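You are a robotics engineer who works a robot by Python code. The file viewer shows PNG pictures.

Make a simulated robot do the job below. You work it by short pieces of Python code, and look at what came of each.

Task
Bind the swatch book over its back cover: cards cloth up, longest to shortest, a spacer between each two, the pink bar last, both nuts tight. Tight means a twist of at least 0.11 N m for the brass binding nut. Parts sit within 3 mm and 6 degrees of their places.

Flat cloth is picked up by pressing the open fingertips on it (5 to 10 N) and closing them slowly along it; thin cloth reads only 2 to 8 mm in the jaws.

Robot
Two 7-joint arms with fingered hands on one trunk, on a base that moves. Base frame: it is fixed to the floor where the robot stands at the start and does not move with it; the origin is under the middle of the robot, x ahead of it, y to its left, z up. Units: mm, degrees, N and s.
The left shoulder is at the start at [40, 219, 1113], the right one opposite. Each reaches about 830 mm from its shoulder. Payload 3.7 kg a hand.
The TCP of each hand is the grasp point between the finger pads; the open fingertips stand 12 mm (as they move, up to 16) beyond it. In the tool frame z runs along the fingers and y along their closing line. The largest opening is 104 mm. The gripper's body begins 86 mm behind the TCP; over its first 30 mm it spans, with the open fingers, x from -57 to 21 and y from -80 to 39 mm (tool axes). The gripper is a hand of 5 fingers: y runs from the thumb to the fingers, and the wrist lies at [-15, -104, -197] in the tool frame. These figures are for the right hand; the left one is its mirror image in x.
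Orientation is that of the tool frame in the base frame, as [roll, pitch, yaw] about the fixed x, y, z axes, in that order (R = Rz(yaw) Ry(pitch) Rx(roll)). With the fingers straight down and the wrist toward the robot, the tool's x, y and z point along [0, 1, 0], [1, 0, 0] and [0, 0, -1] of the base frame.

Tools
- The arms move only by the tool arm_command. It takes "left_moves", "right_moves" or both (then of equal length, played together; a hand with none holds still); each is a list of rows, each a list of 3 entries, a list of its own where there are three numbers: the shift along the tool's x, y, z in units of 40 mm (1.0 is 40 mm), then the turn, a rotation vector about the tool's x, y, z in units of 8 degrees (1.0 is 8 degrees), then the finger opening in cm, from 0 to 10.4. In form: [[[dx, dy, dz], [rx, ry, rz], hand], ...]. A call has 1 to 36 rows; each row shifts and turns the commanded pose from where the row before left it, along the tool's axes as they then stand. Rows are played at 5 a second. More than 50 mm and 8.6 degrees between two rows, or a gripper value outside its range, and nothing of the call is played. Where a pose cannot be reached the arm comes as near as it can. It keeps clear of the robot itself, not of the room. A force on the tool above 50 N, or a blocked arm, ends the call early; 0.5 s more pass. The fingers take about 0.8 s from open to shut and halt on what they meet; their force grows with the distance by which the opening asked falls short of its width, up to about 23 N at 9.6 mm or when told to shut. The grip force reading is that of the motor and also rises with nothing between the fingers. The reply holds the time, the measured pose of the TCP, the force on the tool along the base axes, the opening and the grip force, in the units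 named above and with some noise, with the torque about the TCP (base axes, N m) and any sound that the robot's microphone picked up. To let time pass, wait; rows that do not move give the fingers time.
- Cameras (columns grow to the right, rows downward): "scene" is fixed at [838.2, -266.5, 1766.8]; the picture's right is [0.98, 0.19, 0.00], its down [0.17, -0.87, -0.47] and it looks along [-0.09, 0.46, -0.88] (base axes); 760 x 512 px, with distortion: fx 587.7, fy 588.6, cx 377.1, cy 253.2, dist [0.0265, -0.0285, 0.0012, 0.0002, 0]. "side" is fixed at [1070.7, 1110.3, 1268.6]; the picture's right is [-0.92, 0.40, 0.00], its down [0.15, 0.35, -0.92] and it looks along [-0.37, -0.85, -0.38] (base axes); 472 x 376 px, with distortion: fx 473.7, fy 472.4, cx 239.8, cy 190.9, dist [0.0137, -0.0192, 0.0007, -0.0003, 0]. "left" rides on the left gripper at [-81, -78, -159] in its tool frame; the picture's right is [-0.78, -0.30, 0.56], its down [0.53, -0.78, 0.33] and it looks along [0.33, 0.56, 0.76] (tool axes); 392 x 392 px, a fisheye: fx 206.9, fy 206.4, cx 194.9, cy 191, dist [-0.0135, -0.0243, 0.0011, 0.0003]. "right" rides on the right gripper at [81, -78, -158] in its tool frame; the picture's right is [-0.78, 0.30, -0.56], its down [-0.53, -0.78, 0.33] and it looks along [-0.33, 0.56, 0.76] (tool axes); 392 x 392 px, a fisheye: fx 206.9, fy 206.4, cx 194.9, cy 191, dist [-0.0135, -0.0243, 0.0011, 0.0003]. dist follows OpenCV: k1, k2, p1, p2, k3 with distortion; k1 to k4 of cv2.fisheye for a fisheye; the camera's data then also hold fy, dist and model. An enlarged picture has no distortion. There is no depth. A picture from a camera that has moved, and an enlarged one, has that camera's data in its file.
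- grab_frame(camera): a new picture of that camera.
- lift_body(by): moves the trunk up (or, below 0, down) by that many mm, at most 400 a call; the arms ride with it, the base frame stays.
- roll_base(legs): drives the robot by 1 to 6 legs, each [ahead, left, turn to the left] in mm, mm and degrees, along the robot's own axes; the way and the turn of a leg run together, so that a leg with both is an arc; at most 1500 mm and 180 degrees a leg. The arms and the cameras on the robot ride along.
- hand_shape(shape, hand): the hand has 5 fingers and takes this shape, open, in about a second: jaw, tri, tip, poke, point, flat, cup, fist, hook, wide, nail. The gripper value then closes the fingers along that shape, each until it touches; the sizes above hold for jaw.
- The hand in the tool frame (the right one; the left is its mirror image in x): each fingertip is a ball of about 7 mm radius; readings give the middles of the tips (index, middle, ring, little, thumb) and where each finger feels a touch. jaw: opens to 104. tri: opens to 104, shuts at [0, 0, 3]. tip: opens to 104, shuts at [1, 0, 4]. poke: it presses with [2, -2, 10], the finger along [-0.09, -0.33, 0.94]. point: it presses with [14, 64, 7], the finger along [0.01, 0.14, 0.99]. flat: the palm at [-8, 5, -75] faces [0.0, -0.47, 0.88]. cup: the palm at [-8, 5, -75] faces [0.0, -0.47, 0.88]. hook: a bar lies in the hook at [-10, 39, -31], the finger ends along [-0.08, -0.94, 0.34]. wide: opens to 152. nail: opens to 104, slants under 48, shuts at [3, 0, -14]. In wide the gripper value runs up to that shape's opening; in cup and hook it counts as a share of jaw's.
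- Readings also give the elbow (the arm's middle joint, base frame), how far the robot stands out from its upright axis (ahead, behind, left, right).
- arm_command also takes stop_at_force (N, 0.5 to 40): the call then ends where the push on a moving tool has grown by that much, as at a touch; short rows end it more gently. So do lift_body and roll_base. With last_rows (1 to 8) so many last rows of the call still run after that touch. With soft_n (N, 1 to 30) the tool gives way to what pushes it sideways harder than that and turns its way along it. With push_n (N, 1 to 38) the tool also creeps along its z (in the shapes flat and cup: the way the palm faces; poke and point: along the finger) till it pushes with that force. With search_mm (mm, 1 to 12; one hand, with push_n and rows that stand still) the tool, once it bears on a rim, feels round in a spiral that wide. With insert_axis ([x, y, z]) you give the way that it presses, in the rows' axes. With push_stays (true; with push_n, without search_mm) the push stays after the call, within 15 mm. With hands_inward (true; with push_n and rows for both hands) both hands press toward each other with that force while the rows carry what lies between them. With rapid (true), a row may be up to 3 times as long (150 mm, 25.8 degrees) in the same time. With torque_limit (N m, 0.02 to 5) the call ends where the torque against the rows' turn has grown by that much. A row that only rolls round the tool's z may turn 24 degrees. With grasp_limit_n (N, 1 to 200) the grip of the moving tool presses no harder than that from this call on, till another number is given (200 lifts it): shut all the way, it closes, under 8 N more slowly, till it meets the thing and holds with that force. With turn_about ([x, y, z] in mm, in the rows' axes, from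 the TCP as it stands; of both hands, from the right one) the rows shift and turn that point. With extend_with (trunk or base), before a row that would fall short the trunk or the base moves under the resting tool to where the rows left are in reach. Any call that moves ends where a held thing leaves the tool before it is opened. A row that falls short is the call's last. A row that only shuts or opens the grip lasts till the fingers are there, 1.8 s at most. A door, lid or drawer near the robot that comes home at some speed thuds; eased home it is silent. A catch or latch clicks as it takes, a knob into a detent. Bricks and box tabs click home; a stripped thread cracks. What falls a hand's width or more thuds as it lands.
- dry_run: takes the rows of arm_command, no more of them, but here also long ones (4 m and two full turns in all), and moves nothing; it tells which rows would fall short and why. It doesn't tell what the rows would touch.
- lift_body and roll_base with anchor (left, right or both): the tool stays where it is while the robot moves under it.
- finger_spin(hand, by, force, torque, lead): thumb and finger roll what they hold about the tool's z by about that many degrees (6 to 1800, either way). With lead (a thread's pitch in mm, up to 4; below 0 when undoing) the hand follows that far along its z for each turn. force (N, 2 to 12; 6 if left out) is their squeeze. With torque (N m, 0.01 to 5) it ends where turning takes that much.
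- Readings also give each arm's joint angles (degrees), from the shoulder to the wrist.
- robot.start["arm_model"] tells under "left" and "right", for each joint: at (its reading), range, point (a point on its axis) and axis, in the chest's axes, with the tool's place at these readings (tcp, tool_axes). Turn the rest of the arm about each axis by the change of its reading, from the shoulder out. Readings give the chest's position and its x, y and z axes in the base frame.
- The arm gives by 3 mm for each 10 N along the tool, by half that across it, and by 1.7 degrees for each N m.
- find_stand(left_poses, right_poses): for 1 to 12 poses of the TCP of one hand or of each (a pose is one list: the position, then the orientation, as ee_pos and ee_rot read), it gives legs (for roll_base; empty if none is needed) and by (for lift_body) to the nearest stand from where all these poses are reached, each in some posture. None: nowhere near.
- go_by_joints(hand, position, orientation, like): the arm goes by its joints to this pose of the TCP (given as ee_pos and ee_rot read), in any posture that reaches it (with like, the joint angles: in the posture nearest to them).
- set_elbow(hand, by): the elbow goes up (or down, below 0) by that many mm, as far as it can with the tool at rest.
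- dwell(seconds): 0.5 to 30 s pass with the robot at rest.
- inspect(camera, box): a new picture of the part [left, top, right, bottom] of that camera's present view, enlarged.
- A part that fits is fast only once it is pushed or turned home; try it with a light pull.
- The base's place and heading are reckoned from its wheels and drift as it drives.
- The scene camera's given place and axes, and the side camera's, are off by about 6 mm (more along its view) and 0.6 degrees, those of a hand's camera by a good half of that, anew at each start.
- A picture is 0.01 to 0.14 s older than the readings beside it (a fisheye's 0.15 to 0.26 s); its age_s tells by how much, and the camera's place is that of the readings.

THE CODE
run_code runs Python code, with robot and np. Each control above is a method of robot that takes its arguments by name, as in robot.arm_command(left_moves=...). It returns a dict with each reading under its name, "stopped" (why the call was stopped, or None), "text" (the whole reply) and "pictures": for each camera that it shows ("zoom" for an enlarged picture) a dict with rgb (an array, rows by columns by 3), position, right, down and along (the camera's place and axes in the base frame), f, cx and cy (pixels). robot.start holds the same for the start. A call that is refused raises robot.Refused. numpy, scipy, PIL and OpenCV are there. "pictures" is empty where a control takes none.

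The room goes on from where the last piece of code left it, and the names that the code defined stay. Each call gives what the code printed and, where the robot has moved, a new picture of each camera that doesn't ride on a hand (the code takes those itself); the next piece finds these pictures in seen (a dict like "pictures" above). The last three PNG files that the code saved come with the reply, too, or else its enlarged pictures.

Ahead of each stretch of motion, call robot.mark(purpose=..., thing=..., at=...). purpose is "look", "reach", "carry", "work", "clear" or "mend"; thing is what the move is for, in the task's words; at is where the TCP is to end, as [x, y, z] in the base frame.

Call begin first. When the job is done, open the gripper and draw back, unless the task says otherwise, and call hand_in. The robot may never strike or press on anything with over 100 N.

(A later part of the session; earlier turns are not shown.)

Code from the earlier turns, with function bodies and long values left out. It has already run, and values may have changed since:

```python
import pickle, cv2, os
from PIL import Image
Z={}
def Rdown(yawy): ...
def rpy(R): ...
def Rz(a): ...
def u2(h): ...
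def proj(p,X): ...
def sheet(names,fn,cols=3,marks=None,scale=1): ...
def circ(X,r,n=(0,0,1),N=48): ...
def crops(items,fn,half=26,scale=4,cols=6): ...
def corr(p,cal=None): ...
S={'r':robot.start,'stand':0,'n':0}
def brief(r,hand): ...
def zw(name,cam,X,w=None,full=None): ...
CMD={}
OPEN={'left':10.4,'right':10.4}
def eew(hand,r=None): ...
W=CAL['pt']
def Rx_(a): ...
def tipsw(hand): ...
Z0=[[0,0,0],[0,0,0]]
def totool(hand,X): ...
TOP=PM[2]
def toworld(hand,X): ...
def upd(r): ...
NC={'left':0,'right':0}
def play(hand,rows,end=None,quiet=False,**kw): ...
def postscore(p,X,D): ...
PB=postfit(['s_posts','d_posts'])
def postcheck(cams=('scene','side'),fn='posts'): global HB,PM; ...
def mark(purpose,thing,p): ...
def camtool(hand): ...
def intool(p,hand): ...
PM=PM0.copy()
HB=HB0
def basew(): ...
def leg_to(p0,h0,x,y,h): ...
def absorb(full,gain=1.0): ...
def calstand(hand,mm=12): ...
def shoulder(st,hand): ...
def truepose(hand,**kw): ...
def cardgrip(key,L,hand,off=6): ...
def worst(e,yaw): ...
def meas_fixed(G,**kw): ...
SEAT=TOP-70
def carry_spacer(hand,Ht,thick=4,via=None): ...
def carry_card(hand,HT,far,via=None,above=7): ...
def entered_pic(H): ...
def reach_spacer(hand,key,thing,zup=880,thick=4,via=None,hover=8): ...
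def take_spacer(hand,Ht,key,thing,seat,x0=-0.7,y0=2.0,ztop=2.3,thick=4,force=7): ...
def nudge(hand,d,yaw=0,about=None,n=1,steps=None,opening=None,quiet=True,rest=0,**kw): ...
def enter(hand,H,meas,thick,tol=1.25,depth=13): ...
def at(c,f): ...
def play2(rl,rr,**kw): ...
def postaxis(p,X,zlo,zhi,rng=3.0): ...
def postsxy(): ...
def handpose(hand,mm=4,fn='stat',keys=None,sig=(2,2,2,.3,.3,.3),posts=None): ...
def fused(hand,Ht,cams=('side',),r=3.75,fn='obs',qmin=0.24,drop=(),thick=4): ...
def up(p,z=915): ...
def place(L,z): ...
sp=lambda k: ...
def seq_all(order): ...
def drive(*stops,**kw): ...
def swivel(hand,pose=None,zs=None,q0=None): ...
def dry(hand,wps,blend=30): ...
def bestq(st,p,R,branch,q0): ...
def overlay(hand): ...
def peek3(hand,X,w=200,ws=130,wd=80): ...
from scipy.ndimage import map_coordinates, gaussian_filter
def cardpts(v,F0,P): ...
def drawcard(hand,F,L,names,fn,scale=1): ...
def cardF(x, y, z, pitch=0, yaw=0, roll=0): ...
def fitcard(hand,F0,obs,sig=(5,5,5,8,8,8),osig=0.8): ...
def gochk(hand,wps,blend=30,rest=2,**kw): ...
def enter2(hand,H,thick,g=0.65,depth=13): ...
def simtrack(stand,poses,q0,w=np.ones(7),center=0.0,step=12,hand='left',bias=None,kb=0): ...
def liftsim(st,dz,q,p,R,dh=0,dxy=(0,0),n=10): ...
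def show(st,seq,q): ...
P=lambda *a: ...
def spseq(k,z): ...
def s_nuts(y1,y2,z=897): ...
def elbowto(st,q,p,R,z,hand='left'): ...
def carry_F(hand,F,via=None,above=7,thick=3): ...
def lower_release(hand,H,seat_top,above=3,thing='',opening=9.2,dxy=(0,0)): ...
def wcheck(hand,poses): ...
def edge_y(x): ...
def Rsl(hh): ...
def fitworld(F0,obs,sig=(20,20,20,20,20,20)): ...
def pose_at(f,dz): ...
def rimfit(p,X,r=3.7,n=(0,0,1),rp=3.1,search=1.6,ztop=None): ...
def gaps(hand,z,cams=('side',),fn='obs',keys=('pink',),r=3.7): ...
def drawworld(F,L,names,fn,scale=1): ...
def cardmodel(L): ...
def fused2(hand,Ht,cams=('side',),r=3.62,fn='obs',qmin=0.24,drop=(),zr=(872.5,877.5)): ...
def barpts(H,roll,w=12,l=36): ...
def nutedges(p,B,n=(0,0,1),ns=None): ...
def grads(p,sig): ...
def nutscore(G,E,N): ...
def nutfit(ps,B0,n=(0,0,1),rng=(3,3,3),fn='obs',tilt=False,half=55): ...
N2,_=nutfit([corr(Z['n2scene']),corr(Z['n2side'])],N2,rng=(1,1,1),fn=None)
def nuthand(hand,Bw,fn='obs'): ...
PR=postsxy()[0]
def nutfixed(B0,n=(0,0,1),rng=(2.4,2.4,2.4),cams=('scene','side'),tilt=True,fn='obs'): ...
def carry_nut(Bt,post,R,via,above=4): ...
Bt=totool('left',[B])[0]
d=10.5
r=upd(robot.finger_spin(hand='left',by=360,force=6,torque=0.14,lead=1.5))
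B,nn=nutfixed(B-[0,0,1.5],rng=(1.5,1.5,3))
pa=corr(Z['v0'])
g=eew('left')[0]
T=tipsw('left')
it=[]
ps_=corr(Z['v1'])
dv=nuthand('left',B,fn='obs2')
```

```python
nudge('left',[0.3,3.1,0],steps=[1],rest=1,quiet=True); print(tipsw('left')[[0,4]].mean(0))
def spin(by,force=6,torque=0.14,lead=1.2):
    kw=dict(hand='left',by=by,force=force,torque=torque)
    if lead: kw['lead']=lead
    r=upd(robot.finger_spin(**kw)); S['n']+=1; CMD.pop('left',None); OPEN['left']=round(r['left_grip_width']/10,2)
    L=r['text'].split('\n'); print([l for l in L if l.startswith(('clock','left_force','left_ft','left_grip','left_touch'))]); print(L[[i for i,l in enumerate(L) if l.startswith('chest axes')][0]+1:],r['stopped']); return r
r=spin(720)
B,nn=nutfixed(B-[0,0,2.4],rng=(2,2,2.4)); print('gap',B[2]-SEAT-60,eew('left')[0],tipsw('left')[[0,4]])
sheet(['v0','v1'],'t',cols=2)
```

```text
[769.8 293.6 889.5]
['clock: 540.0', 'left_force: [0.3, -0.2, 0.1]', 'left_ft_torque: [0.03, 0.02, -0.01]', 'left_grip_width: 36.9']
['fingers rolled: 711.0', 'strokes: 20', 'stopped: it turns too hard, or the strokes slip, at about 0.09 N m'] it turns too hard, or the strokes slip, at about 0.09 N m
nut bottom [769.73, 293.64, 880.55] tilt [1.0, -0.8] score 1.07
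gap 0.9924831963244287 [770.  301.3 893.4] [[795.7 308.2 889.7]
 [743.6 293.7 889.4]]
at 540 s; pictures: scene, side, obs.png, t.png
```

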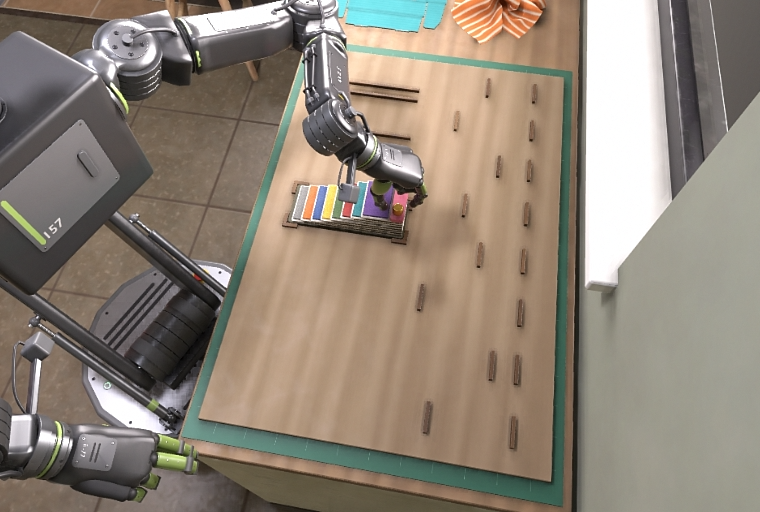

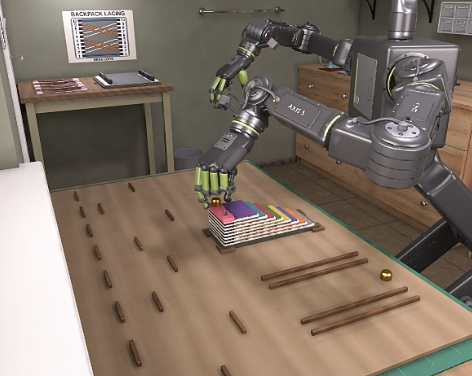

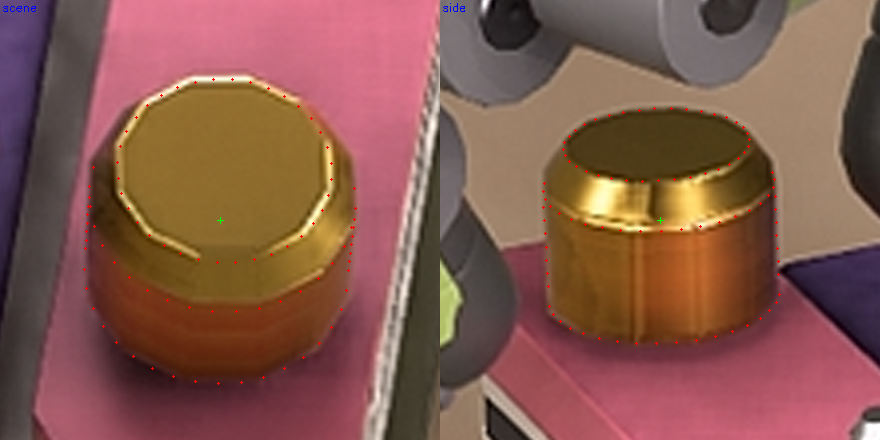

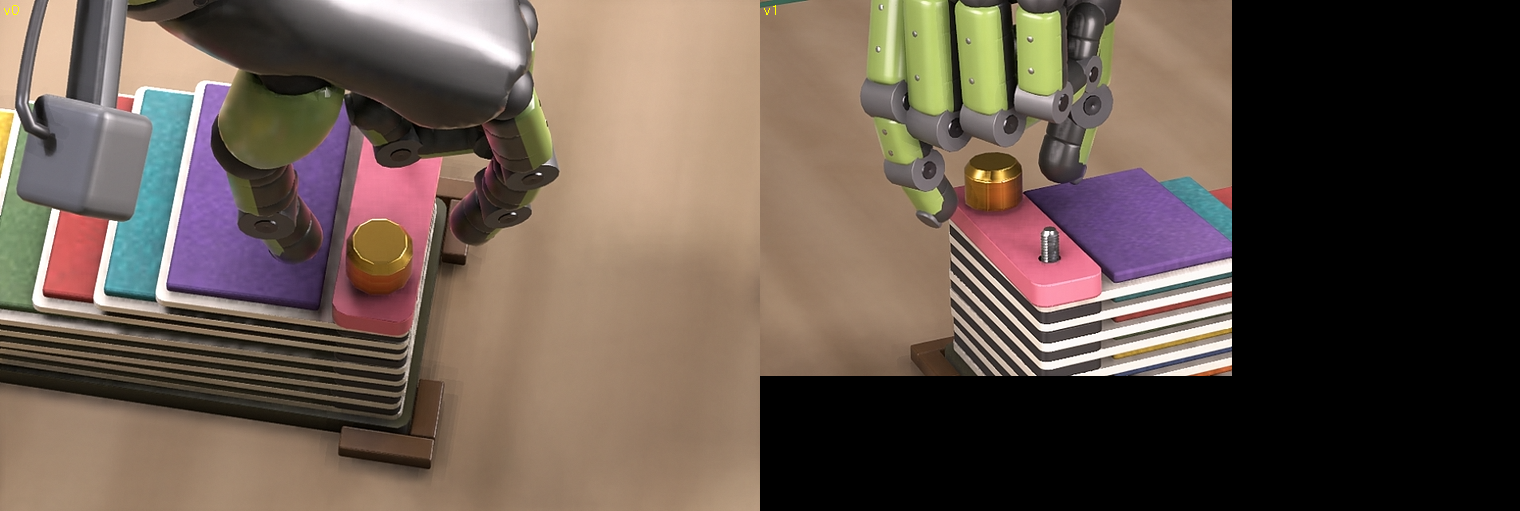

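```python
brief(S['r'],'left'); print(eew('left'),rpy(eew('left')[1]))
PM=P(769.3,317.6,TOP); HB=1.1
zw('v0','scene',[770,305,880]); zw('v1','side',[770,315,880]); zw('hh','left',[770,300,880],w=90)
sheet(['v0'],'t1',scale=2); sheet(['v1','hh'],'t',scale=1.8)
```

```text
t=540.0 stopped=it turns too hard, or the strokes slip, at about 0.09 N m pos=[769.2, 291.5, 894.0] rot=[179.5, 0.1, 106.0] F=[0.3, -0.2, 0.1] T=[0.03, 0.02, -0.01] w=36.9 ff=0.1
    left_fingertips: [[-0.7, 26.6, 3.9], [9.1, -4.1, -46.8], [24.5, -7.0, -54.5], [37.2, -8.1, -61.9], [0.2, -27.5, 3.8]]
    left_joint angles: [66.6, 62.8, -62.2, 118.7, 45.9, -98.8, 83.6]
    left_elbow: [564.3, 550.5, 1038.8]
    fingers rolled: 711.0
    strokes: 20
    stopped: it turns too hard, or the strokes slip, at about 0.09 N m
(array([770. , 301.3, 893.4]), array([[-0.3,  1. ,  0. ],
       [ 1. ,  0.3,  0. ],
       [-0. ,  0. , -1. ]])) [179.6   0.1 106.5]
at 540 s; pictures: t1.png, t.png
```

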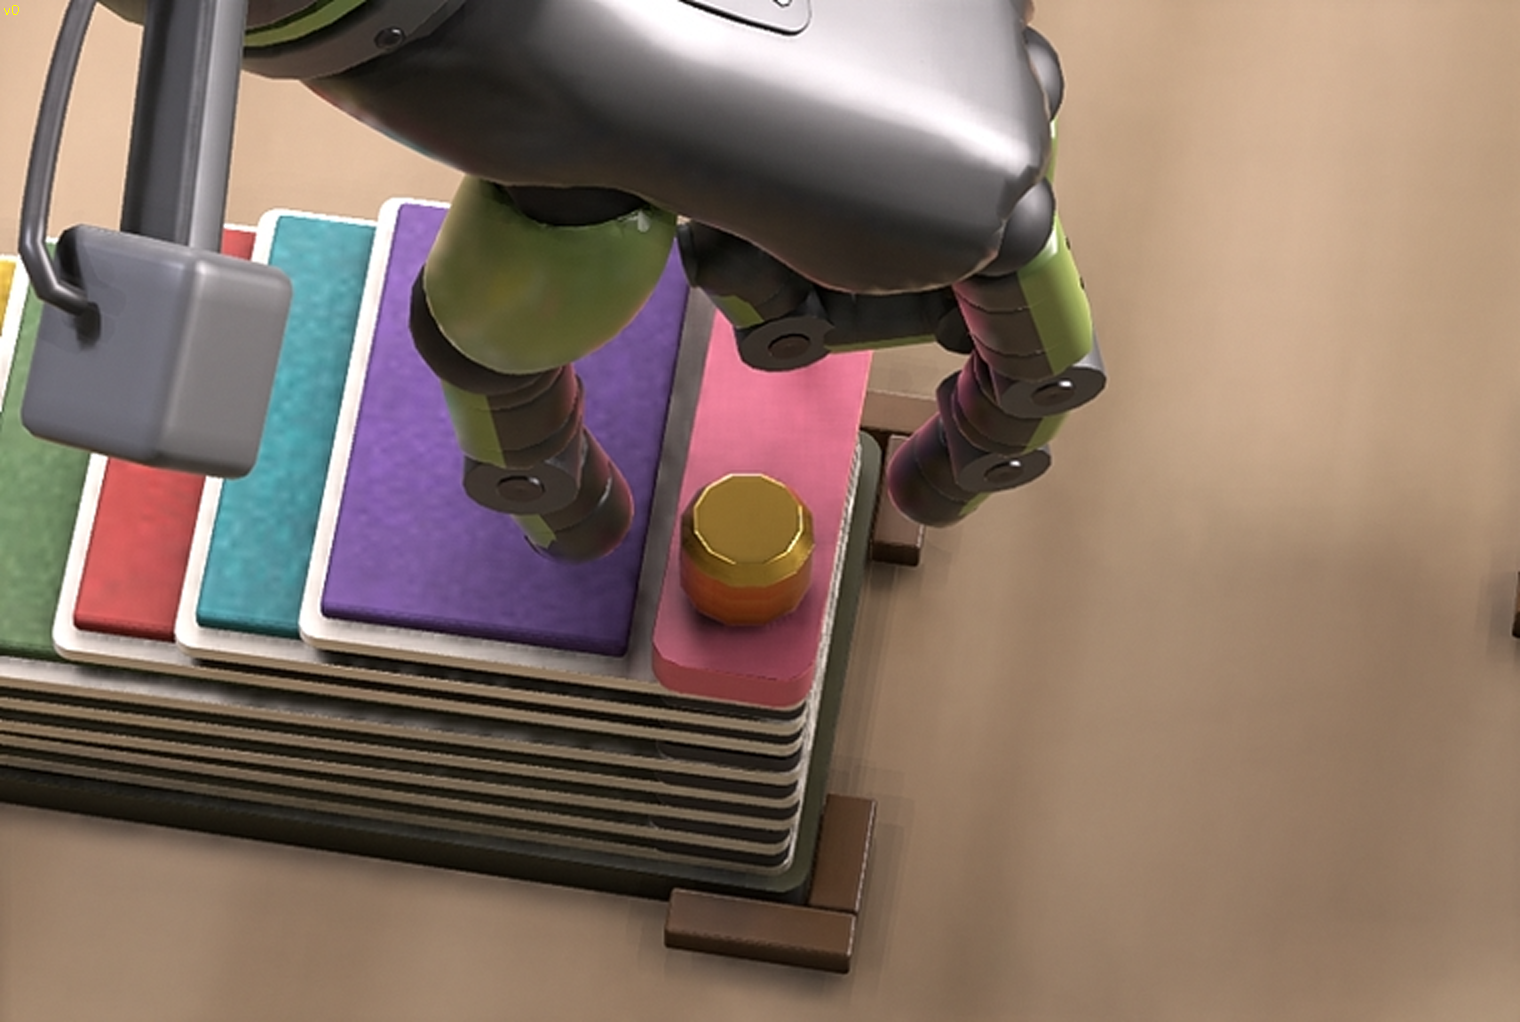

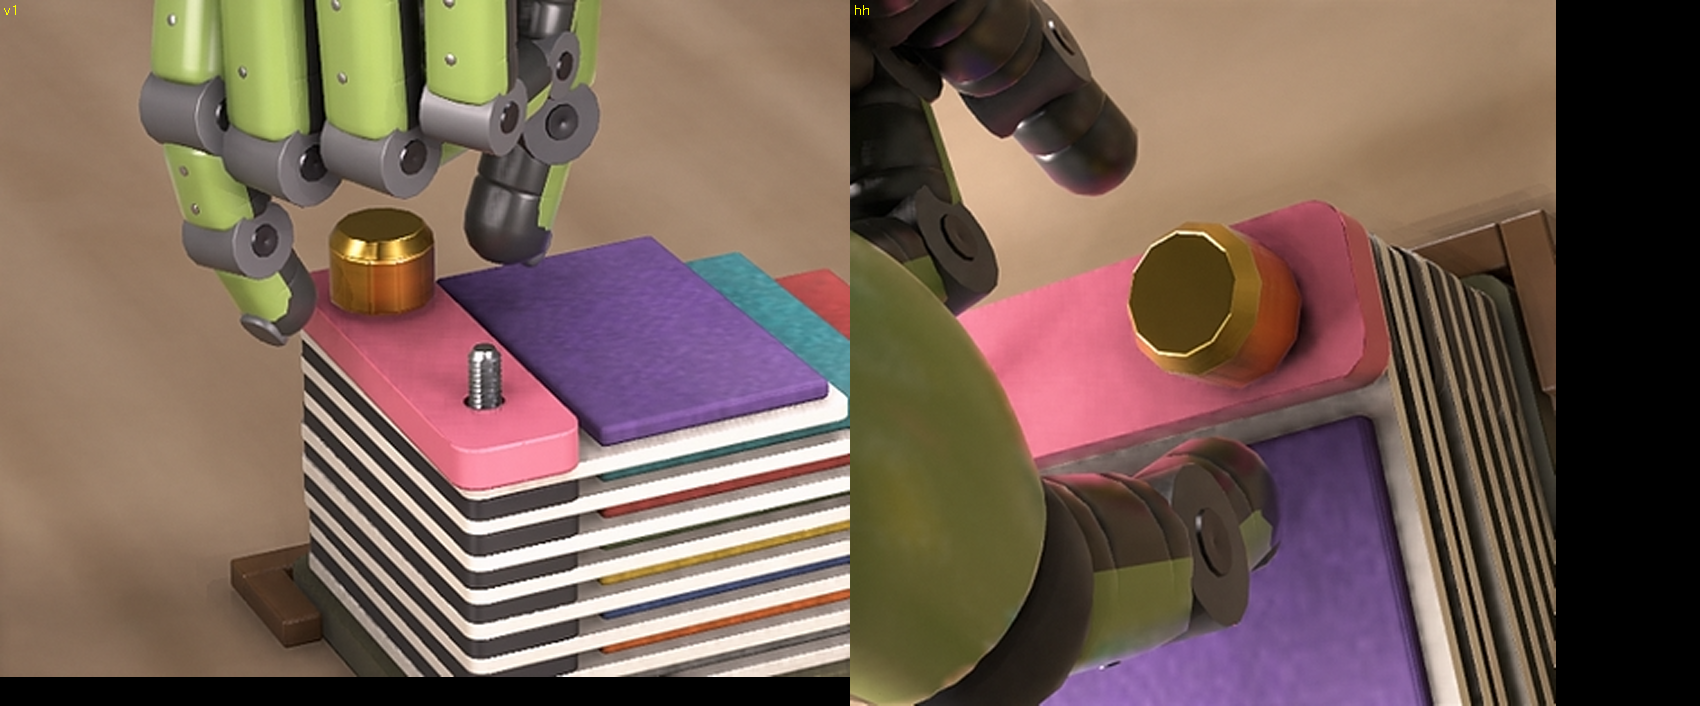

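```python
def linescore(p,G,A,Bp):
    E=proj(p,np.linspace(A,Bp,40)); T=E[-1]-E[0]; N=np.array([T[1],-T[0]])/np.linalg.norm(T); co=[E[:,1],E[:,0]]
    return np.mean([abs(np.mean(map_coordinates(gx,co,order=1)*N[0]+map_coordinates(gy,co,order=1)*N[1])) for gx,gy in G])
def grads3(p,sig=0.7):
    g=np.log(p['rgb'].astype(float)+12); return [(gaussian_filter(g[...,c],sig,order=(0,1)),gaussian_filter(g[...,c],sig,order=(1,0))) for c in range(3)]
ps_,pa=corr(Z['v1']),corr(Z['v0']); Gs,Ga=grads3(ps_),grads3(pa)
for side,yr_s,yr_a in((+12,(320,352),(285,318)),(-12,(325,352),(285,310))):
    best=[]
    for hd_ in np.arange(0,2.6,.25):
        u=np.r_[u2(hd_+90),0]
        def seg(x,z,yr): c=P(x,317.6,z); return c+u*(yr[0]-317.6),c+u*(yr[1]-317.6)
        xs=769.3+side+np.arange(-1.5,1.51,.1)
        for z in np.arange(878,882,.1):
            sa=np.array([linescore(pa,Ga,*seg(x,z,yr_a)) for x in xs]); x=xs[sa.argmax()]
            best.append((sa.max()+3*linescore(ps_,Gs,*seg(x,z,yr_s)),hd_,x,z))
    print(side,[np.round(b,2).tolist() for b in sorted(best)[::-1][:3]])
x=rimfit(ps_,P(768.8,341.6,879.6)); print(x[:3])
d=np.arange(-2.5,2.51,.1); D=np.array([[a_,b_,0] for a_ in d for b_ in d]); sc=postscore(ps_,W['postL_top'],D); print('post L (side only)',W['postL_top']+D[sc.argmax()]-PB[0])
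```

```text
12 [[0.39, 2.5, 782.8, 879.1], [0.38, 2.5, 782.8, 879.0], [0.38, 2.5, 782.8, 878.8]]
-12 [[2.19, 1.0, 757.9, 879.5], [2.18, 0.75, 758.0, 879.8], [2.17, 1.25, 757.8, 879.3]]
(np.float64(0.40607008662734584), np.float64(1.0000000000000022), np.float64(1.1000000000000023))
post L (side only) [769.2 341.9 889.6]
at 540 s; pictures: none, as the robot has not moved
```

```python
g,Rn=eew('left'); Rt=Rdown(16.5); c=np.r_[B[:2],891.2]; aim=c-Rt@P(-0.5,-0.4,0)
mark('mend','first nut',aim)
gochk('left',[(aim,Rt,3.0,4)],rest=2,quiet=True); T=tipsw('left')[[0,4]]; print(T,T.mean(0)-B)
r=play('left',[Z0+[2.0],Z0+[1.0],Z0+[0.0],Z0+[0.0]],grasp_limit_n=13); T=tipsw('left')[[0,4]]; print(T,T.mean(0)-B)
B1,nn=nutfixed(B,rng=(2,2,1.2)); sheet(['v0','v1'],'t',cols=2)
```

```text
wrist dist 349..351 ik err 0.0 margin 16 elbow z min 1035 q end [ 67.  61. -63. 118.  46. -99.  84.]
[[791.1 301.5 886.7]
 [747.4 289.8 887.9]] [-0.5  2.1  6.8]
t=542.8 stopped=None pos=[768.4, 286.0, 890.8] rot=[179.9, -0.7, 105.9] F=[0.3, 0.3, -0.7] T=[0.03, -0.03, 0.06] w=18.8 ff=12.9
    left_mean force: [0.0, -0.09, 0.09]
    left_fingertips: [[-0.3, 13.6, 2.9], [9.7, -3.1, -57.2], [25.3, -7.0, -64.5], [35.8, -7.5, -70.6], [-0.6, -14.9, 1.7]]
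    left_touch: [[-2.2, 8.6, 2.7], -, -, -, [-1.8, -9.5, 1.1]]
    left_joint angles: [66.8, 61.3, -62.6, 118.0, 45.7, -99.8, 83.7]
    left_elbow: [569.9, 543.3, 1035.3]
    left joints allow a turn about the tool's z of: [230.0, -100.0]
    world [769.2 296.1 889.7] miss [-0.6  1.6 -1.4] [0.52, 0.1, -0.08]
[[782.4 299.6 886.8]
 [755.1 291.3 888. ]] [-1.   1.8  6.9]
nut bottom [769.82, 293.43, 880.54] tilt [0.2, 0.0] score 1.00
at 543 s; pictures: scene, side, obs.png, t.png
```

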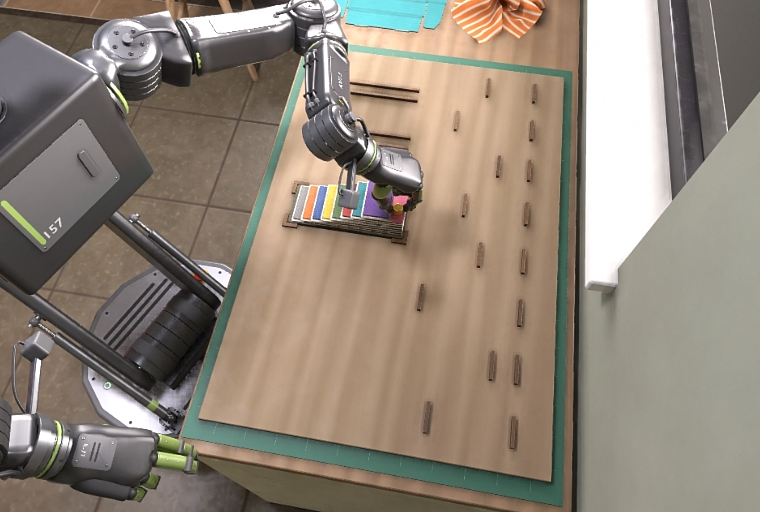

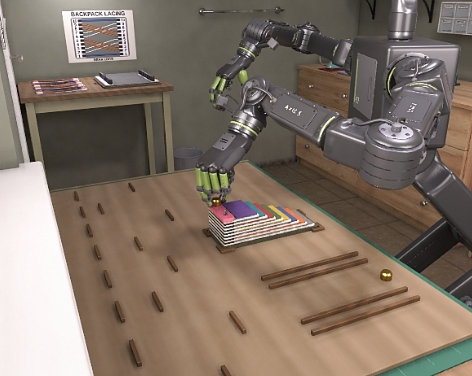

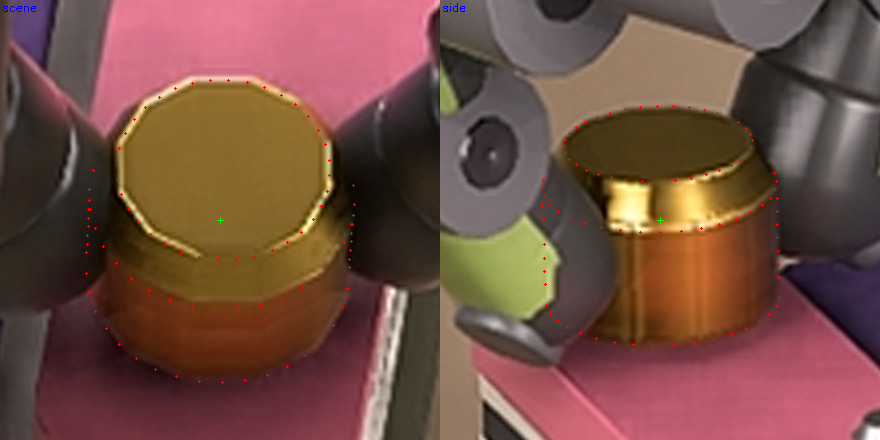

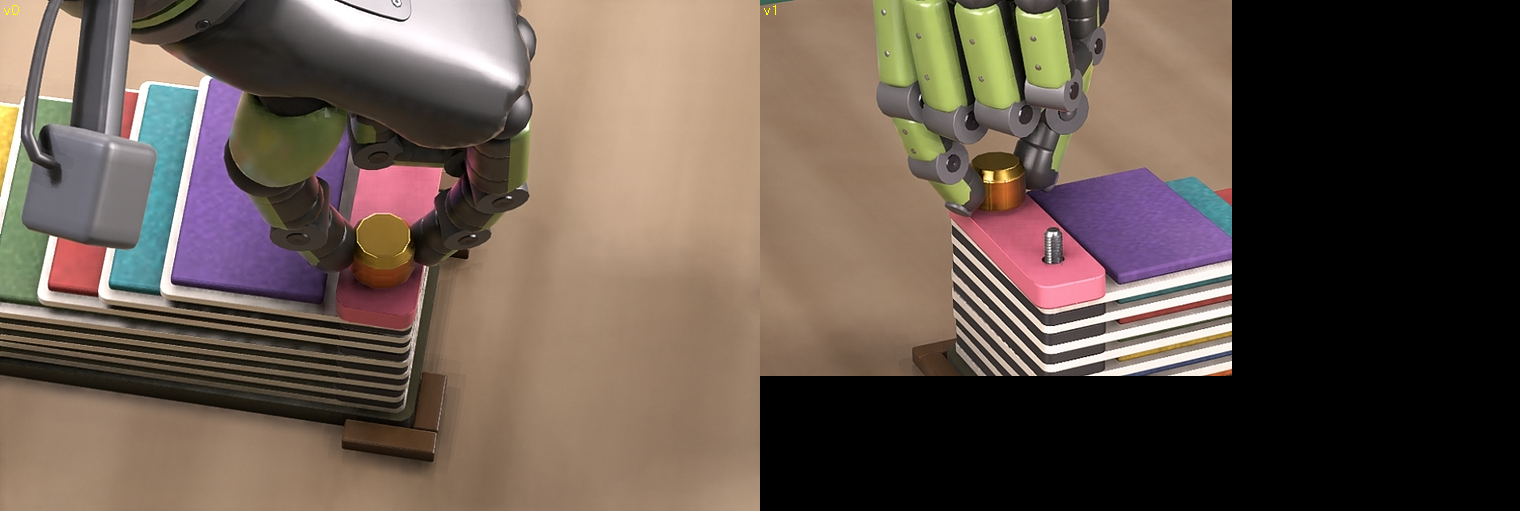

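```python
play('left',[Z0+[2.5]],quiet=True)
nudge('left',[1.0,-2.2,0.4],steps=[1],rest=2); T=tipsw('left')[[0,4]]; print(T,T.mean(0)-B1,eew('left')[0])
dv=nuthand('left',B1,fn=None); print('nut in tool',totool('left',[B1-dv+[0,0,7]])[0])
```

```text
[[790.5 298.8 887. ]
 [754.1 287.4 889.5]] [ 2.5 -0.3  7.7] [771.9 293.3 890.9]
nut bottom [770.95, 293.62, 880.54] tilt [0.0, 0.0] score 0.38
nut in tool [ 0.6 -0.8  3.4]
at 545 s; pictures: scene, side, 1910_zoom.png
```

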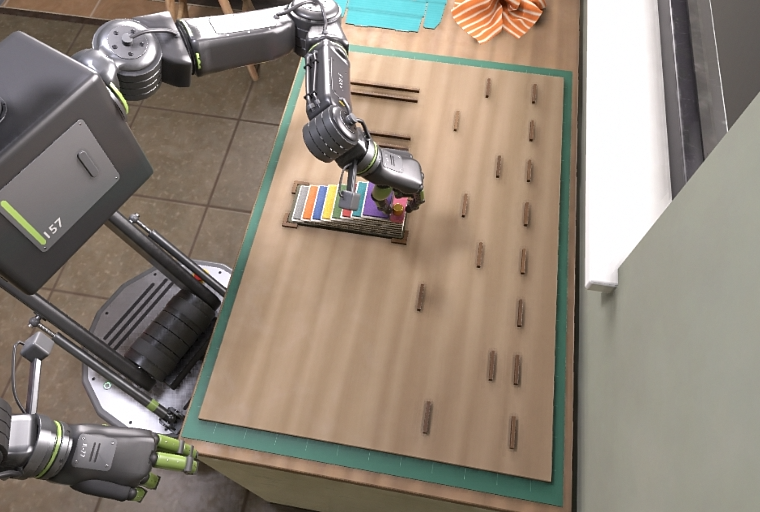

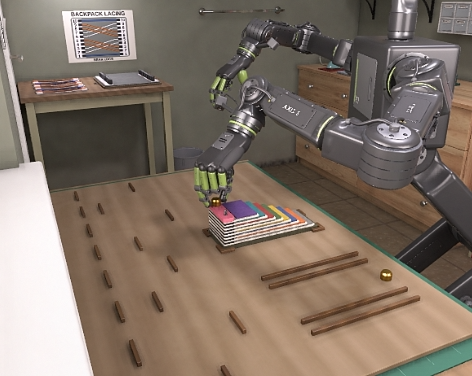

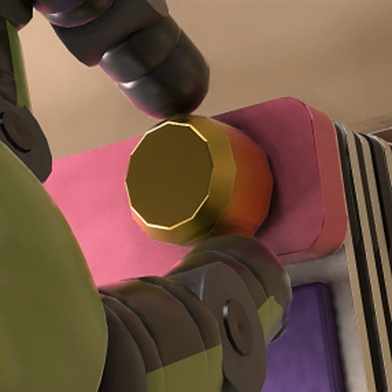

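```python
mark('work','first nut',eew('left')[0])
r=play('left',[Z0+[1.6],Z0+[0.0],Z0+[0.0]],grasp_limit_n=13)
def wturn(deg,step,limit,about=(0.2,-0.6,0),lead=1.4,rest=0):
    n=max(1,int(round(abs(deg)/step))); s=deg/n
    rows=[[[0,0,lead*s/360/40],[0,0,s/8],0.0]]*n+[Z0+[0.0]]*rest; y0=rpy(eew('left')[1])[2]
    kw=dict(torque_limit=limit) if limit else {}
    r=upd(robot.arm_command(left_moves=rows,turn_about=list(about),**kw)); S['n']+=1; CMD.pop('left',None); NC['left']=0
    print('turned %.1f'%((y0-rpy(eew('left')[1])[2]+180)%360-180),'stopped',r['stopped'],'T',r['left_ft_torque'],'F',r['left_force'],'w',r['left_grip_width'],'ff',r['left_finger_force'],'\n   tips',r['left_fingertips'][0],r['left_fingertips'][4],'touch',r.get('left_touch'),'tcp',eew('left')[0],'t',r['clock'])
    return r
r=wturn(60,5,0.08)
B1,nn=nutfixed(B1,rng=(2,2,1.2)); sheet(['v0','v1'],'t',cols=2)
```

```text
t=546.3 stopped=None pos=[771.2, 283.7, 890.4] rot=[180.0, -0.7, 105.9] F=[-0.1, 0.7, -0.4] T=[0.02, -0.04, 0.03] w=13.8 ff=13.3
    left_mean force: [-0.26, 0.09, 0.2]
    left_fingertips: [[-0.4, 12.7, 3.8], [8.0, -3.9, -54.2], [25.0, -6.9, -62.0], [36.2, -8.5, -67.1], [0.4, -15.9, 3.4]]
    left_touch: [[-1.1, 7.7, 4.3], -, -, -, [0.0, -10.2, 1.8]]
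    left_joint angles: [66.9, 60.7, -62.6, 117.5, 45.5, -100.0, 83.7]
    left_elbow: [571.9, 541.9, 1034.7]
    left joints allow a turn about the tool's z of: [230.0, -100.0]
    world [771.7 293.2 890.5] miss [ 0.9  0.4 -0.6] [0.29, 0.07, -0.06]
turned 37.0 stopped stopped in row 9 (left hand): the torque grew by the amount asked; the commanded pose is now the measured one T [0.0, -0.08, 0.11] F [-1.9, -1.5, 0.8] w 14.5 ff 12.7 
   tips [-0.9, 12.6, 3.8] [-2.7, -14.0, 2.0] touch [[-0.7, 10.2, 6.7], None, None, None, [0.3, -9.6, 0.6]] tcp [769.7 291.1 889.6] t 548.9
nut bottom [770.59, 295.14, 880.5] tilt [-0.4, -0.1] score 0.98
at 549 s; pictures: scene, side, obs.png, t.png
```

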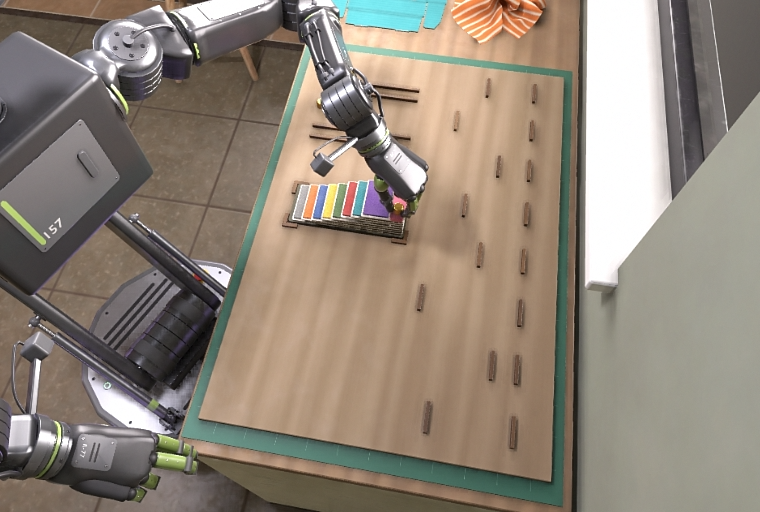

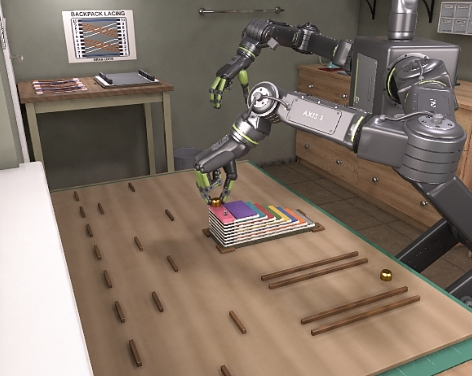

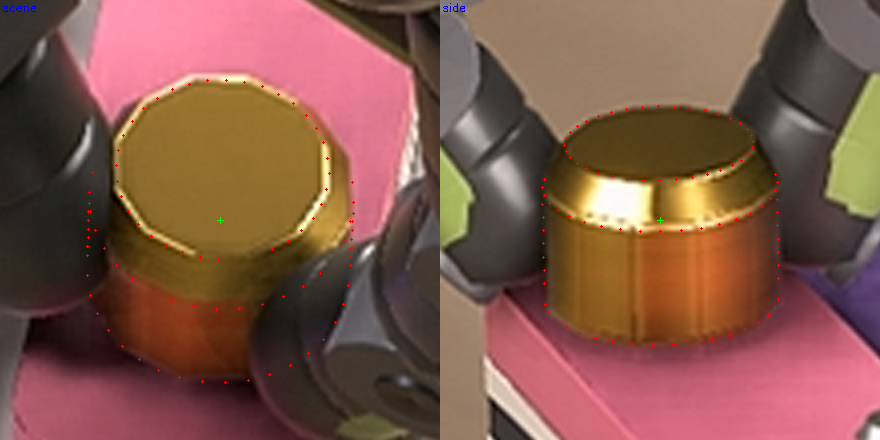

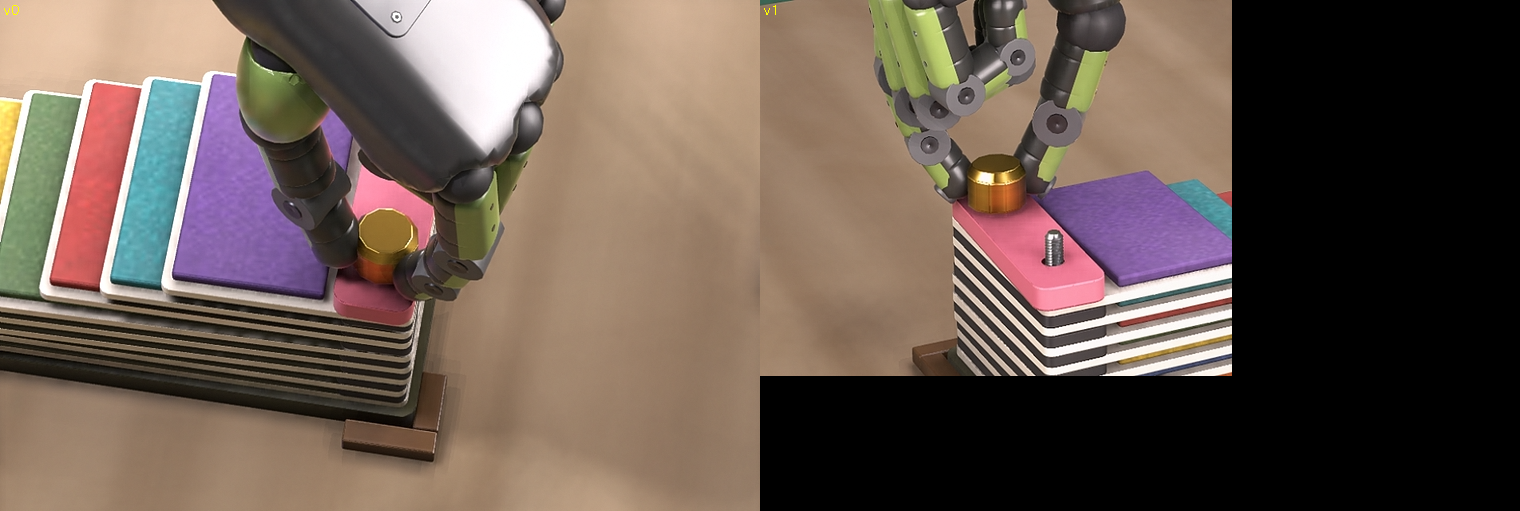

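```python
def barmodel(o,yaw,w=12,l=42.5,z=0,pitch=0):
    R=Rz(yaw)@Rx_(pitch); Pm=np.vstack([np.linspace([sx*w,-l+5,z],[sx*w,l-5,z],16) for sx in(1,-1)]+[np.linspace([-w+5,sy*l,z],[w-5,sy*l,z],4) for sy in(1,-1)]); return Pm@R.T+o
zw('v1','side',[772,312,882]); zw('v0','scene',[772,300,882]); zw('hh','left',[770,295,880],w=70)
o=P(770.6,319.3,879.5)
def big(n,pts,box,sc):
    pz=corr(Z[n]); im=cv2.resize(np.ascontiguousarray(pz['rgb']),None,fx=sc,fy=sc,interpolation=cv2.INTER_CUBIC)
    for u in proj(pz,pts): cv2.circle(im,(int(round((u[0]+.5)*sc-.5)),int(round((u[1]+.5)*sc-.5))),1,(0,0,255),-1)
    return im[box[1]*sc:box[3]*sc,box[0]*sc:box[2]*sc]
pts=barmodel(o,1.1)
Image.fromarray(big('v1',pts,(150,110,370,290),6)).save('t.png'); Image.fromarray(big('hh',pts,(0,0,392,392),3)).save('t1.png'); Image.fromarray(big('v0',pts,(290,150,470,320),6)).save('t2.png')
```

```text
at 549 s; pictures: t.png, t1.png, t2.png
```

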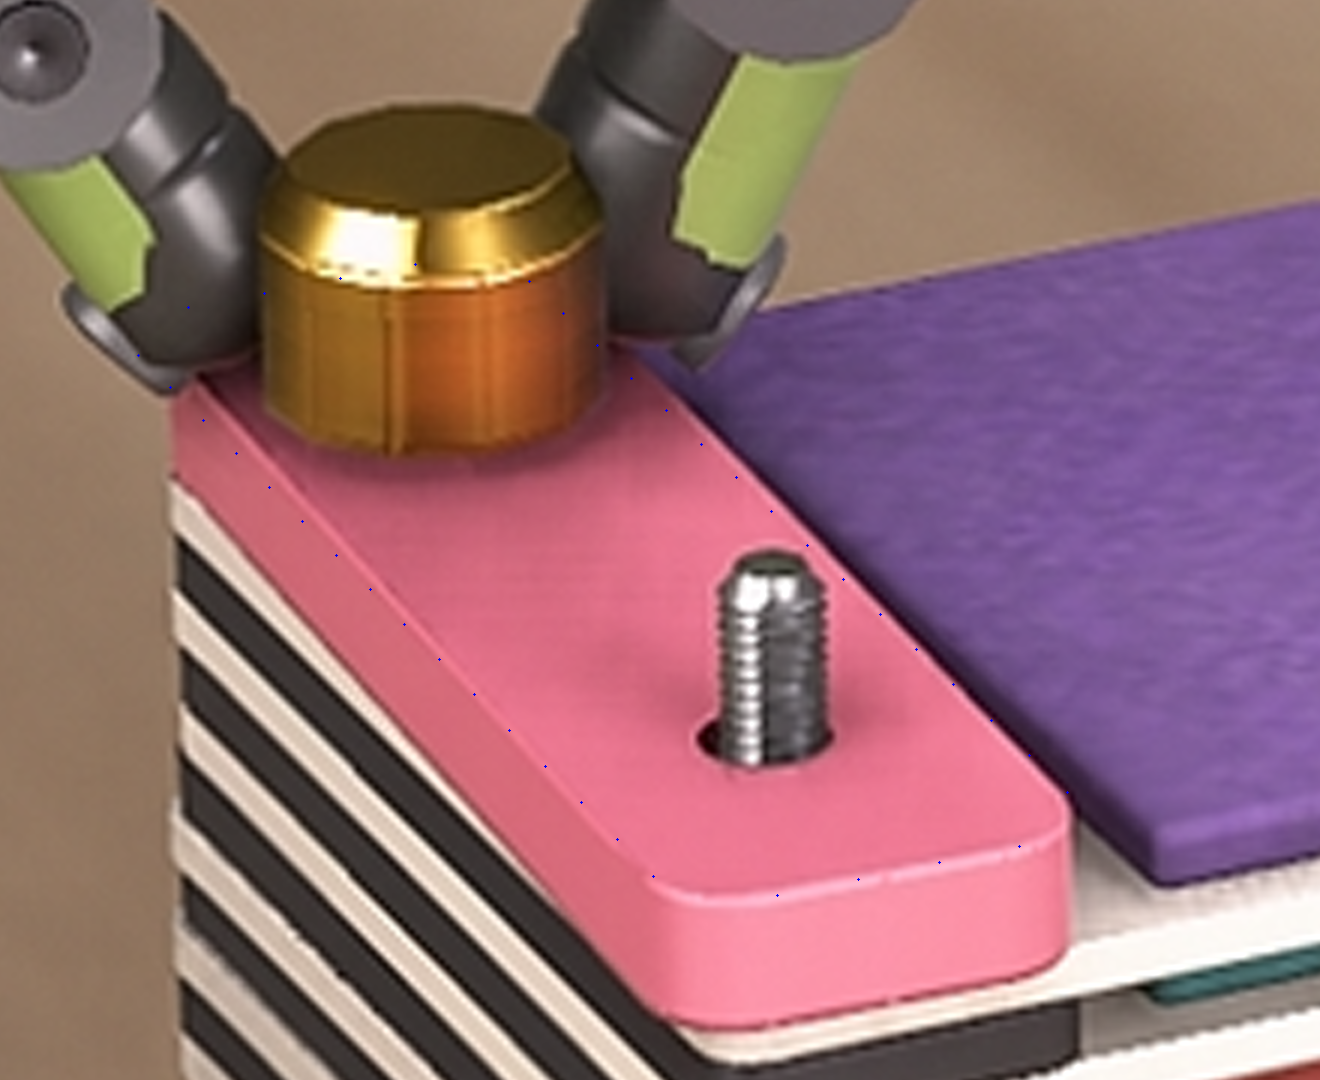

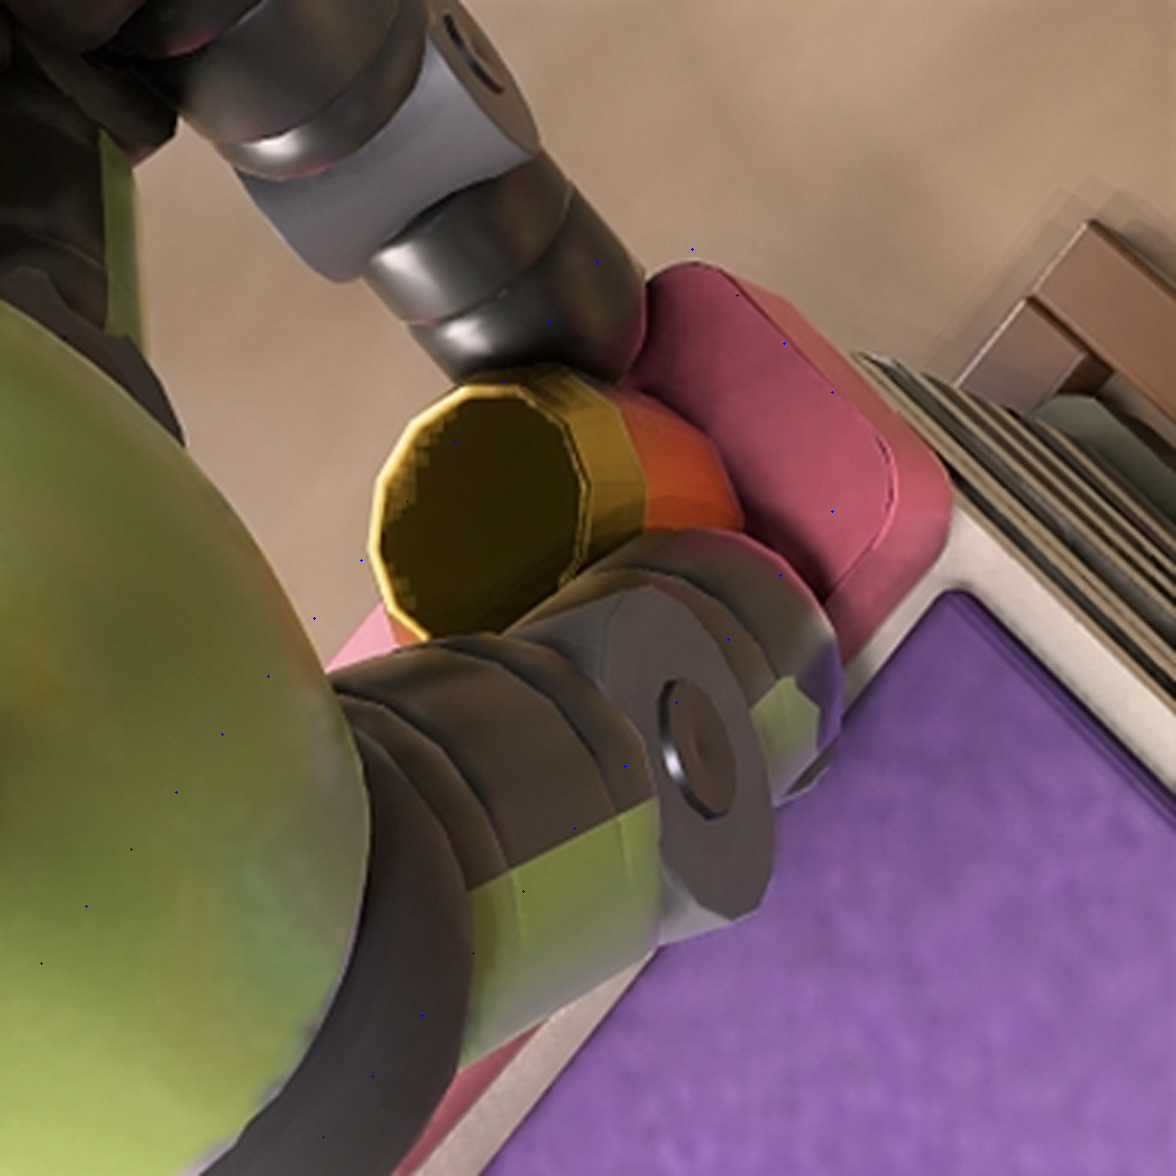

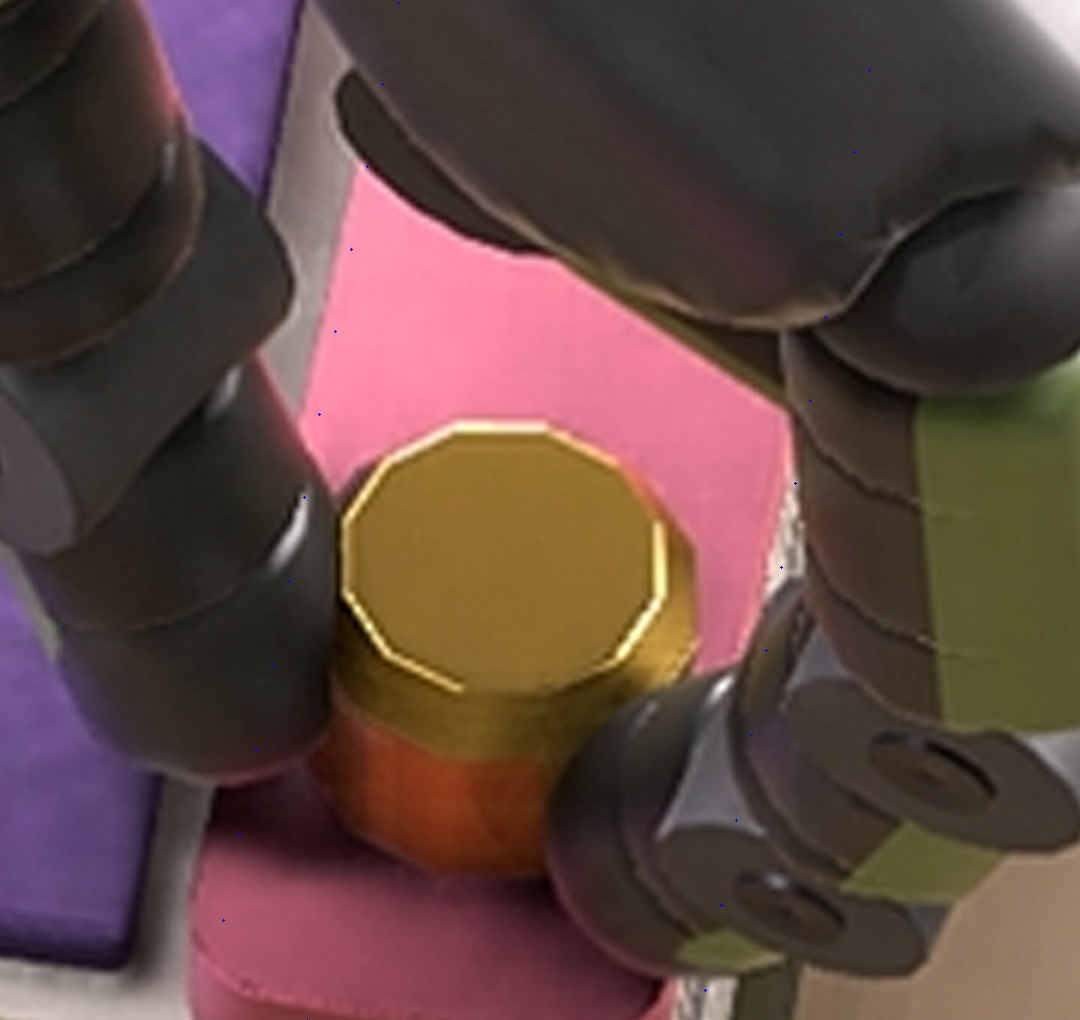

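```python
print(B1, N2, TOP, SEAT)
print(eew('left'))
print(tipsw('left'))
```

```text
[770.6 295.1 880.5] [559.7 566.2 812.1] 889.5549358897113 819.5549358897113
(array([769.7, 291.1, 889.6]), array([[ 0.4,  0.9,  0. ],
       [ 0.9, -0.4,  0. ],
       [ 0. , -0. , -1. ]]))
[[781.2 285.8 885.7]
 [769.4 299.3 949.2]
 [774.6 315.1 955.9]
 [778.1 326.8 960.7]
 [755.7 293.5 887.5]]
at 549 s; pictures: none, as the robot has not moved
```

```python
peek3('left',B1+[0,0,5],w=110,ws=127,wd=79)
print(S['r']['text'])
```

```text
clock: 548.9
left_ee_pos: [769.7, 281.9, 890.2]
left_ee_rot: [-180.0, -0.5, 68.9]
left_force: [-1.9, -1.5, 0.8]
left_ft_torque: [0.0, -0.08, 0.11]
left_grip_width: 14.5
left_finger_force: 12.7
left_shape: tip
left_fingertips: [[-0.9, 12.6, 3.8], [8.1, -3.3, -59.6], [24.8, -4.0, -66.1], [37.0, -4.8, -70.8], [-2.7, -14.0, 2.0]]
left_touch: [[-0.7, 10.2, 6.7], -, -, -, [0.3, -9.6, 0.6]]
left_joint angles: [65.1, 71.9, -61.5, 117.1, 59.0, -71.2, 46.1]
left_elbow: [533.3, 585.7, 1052.0]
right_ee_pos: [523.1, -199.1, 972.5]
right_ee_rot: [180.0, -0.2, 96.7]
right_force: [0.7, 0.1, 0.0]
right_ft_torque: [-0.01, -0.02, -0.01]
right_grip_width: 92.4
right_finger_force: 0.0
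right_shape: tri
right_fingertips: [[9.9, 53.7, 4.0], [-9.0, 53.1, 4.0], [-25.1, -6.0, -54.9], [-36.3, -8.3, -61.5], [-0.3, -53.7, 3.4]]
right_joint angles: [107.7, 70.0, -93.4, 124.9, 85.0, -64.5, 30.3]
right_elbow: [169.5, -371.7, 1128.9]
left joints allow a turn about the tool's z of: [200.0, -150.0]
trunk travel left (down, up): [-330.0, 142.0]
robot x, y, heading: [209.6, 164.3, -21.9]
stands out: [523.0, 385.0, 587.0, 577.0]
chest position: [206.7, 161.3, 1092.5]
chest axes: [[0.9298, -0.368, -0.0009], [0.368, 0.9298, 0.0003], [0.0007, -0.0006, 1.0]]
stopped in row 9 (left hand): the torque grew by the amount asked; the commanded pose is now the measured one
at 549 s; pictures: t1.png, t.png
```

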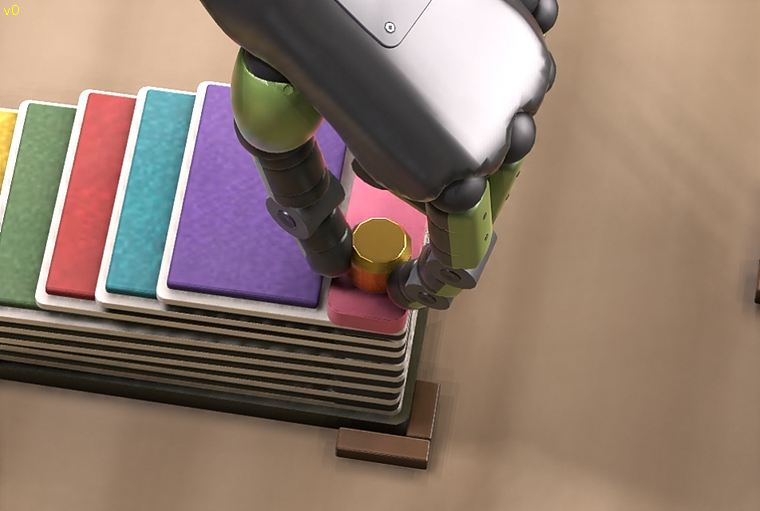

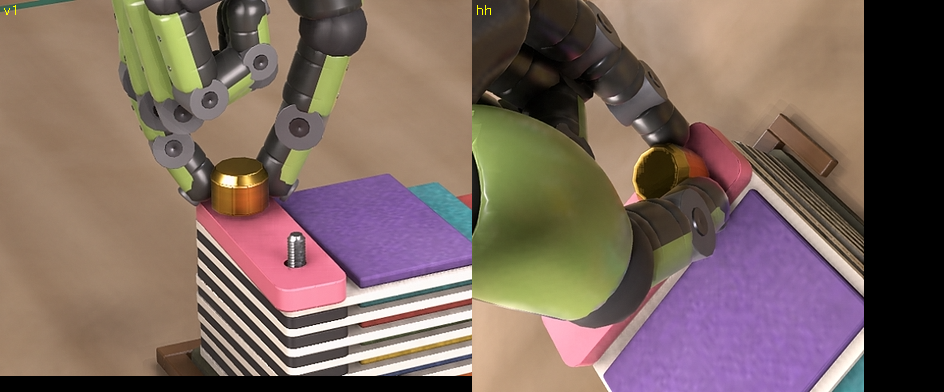

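```python
print(OPEN, CMD.keys(), NC)
print(nutfixed(N2))
```

```text
{'left': 0.0, 'right': 9.2} dict_keys([]) {'left': 0, 'right': 0}
nut bottom [559.76, 566.11, 812.15] tilt [-0.1, -0.1] score 1.03
(array([559.8, 566.1, 812.1]), array([-0., -0.,  1.]))
at 549 s; pictures: obs.png
```

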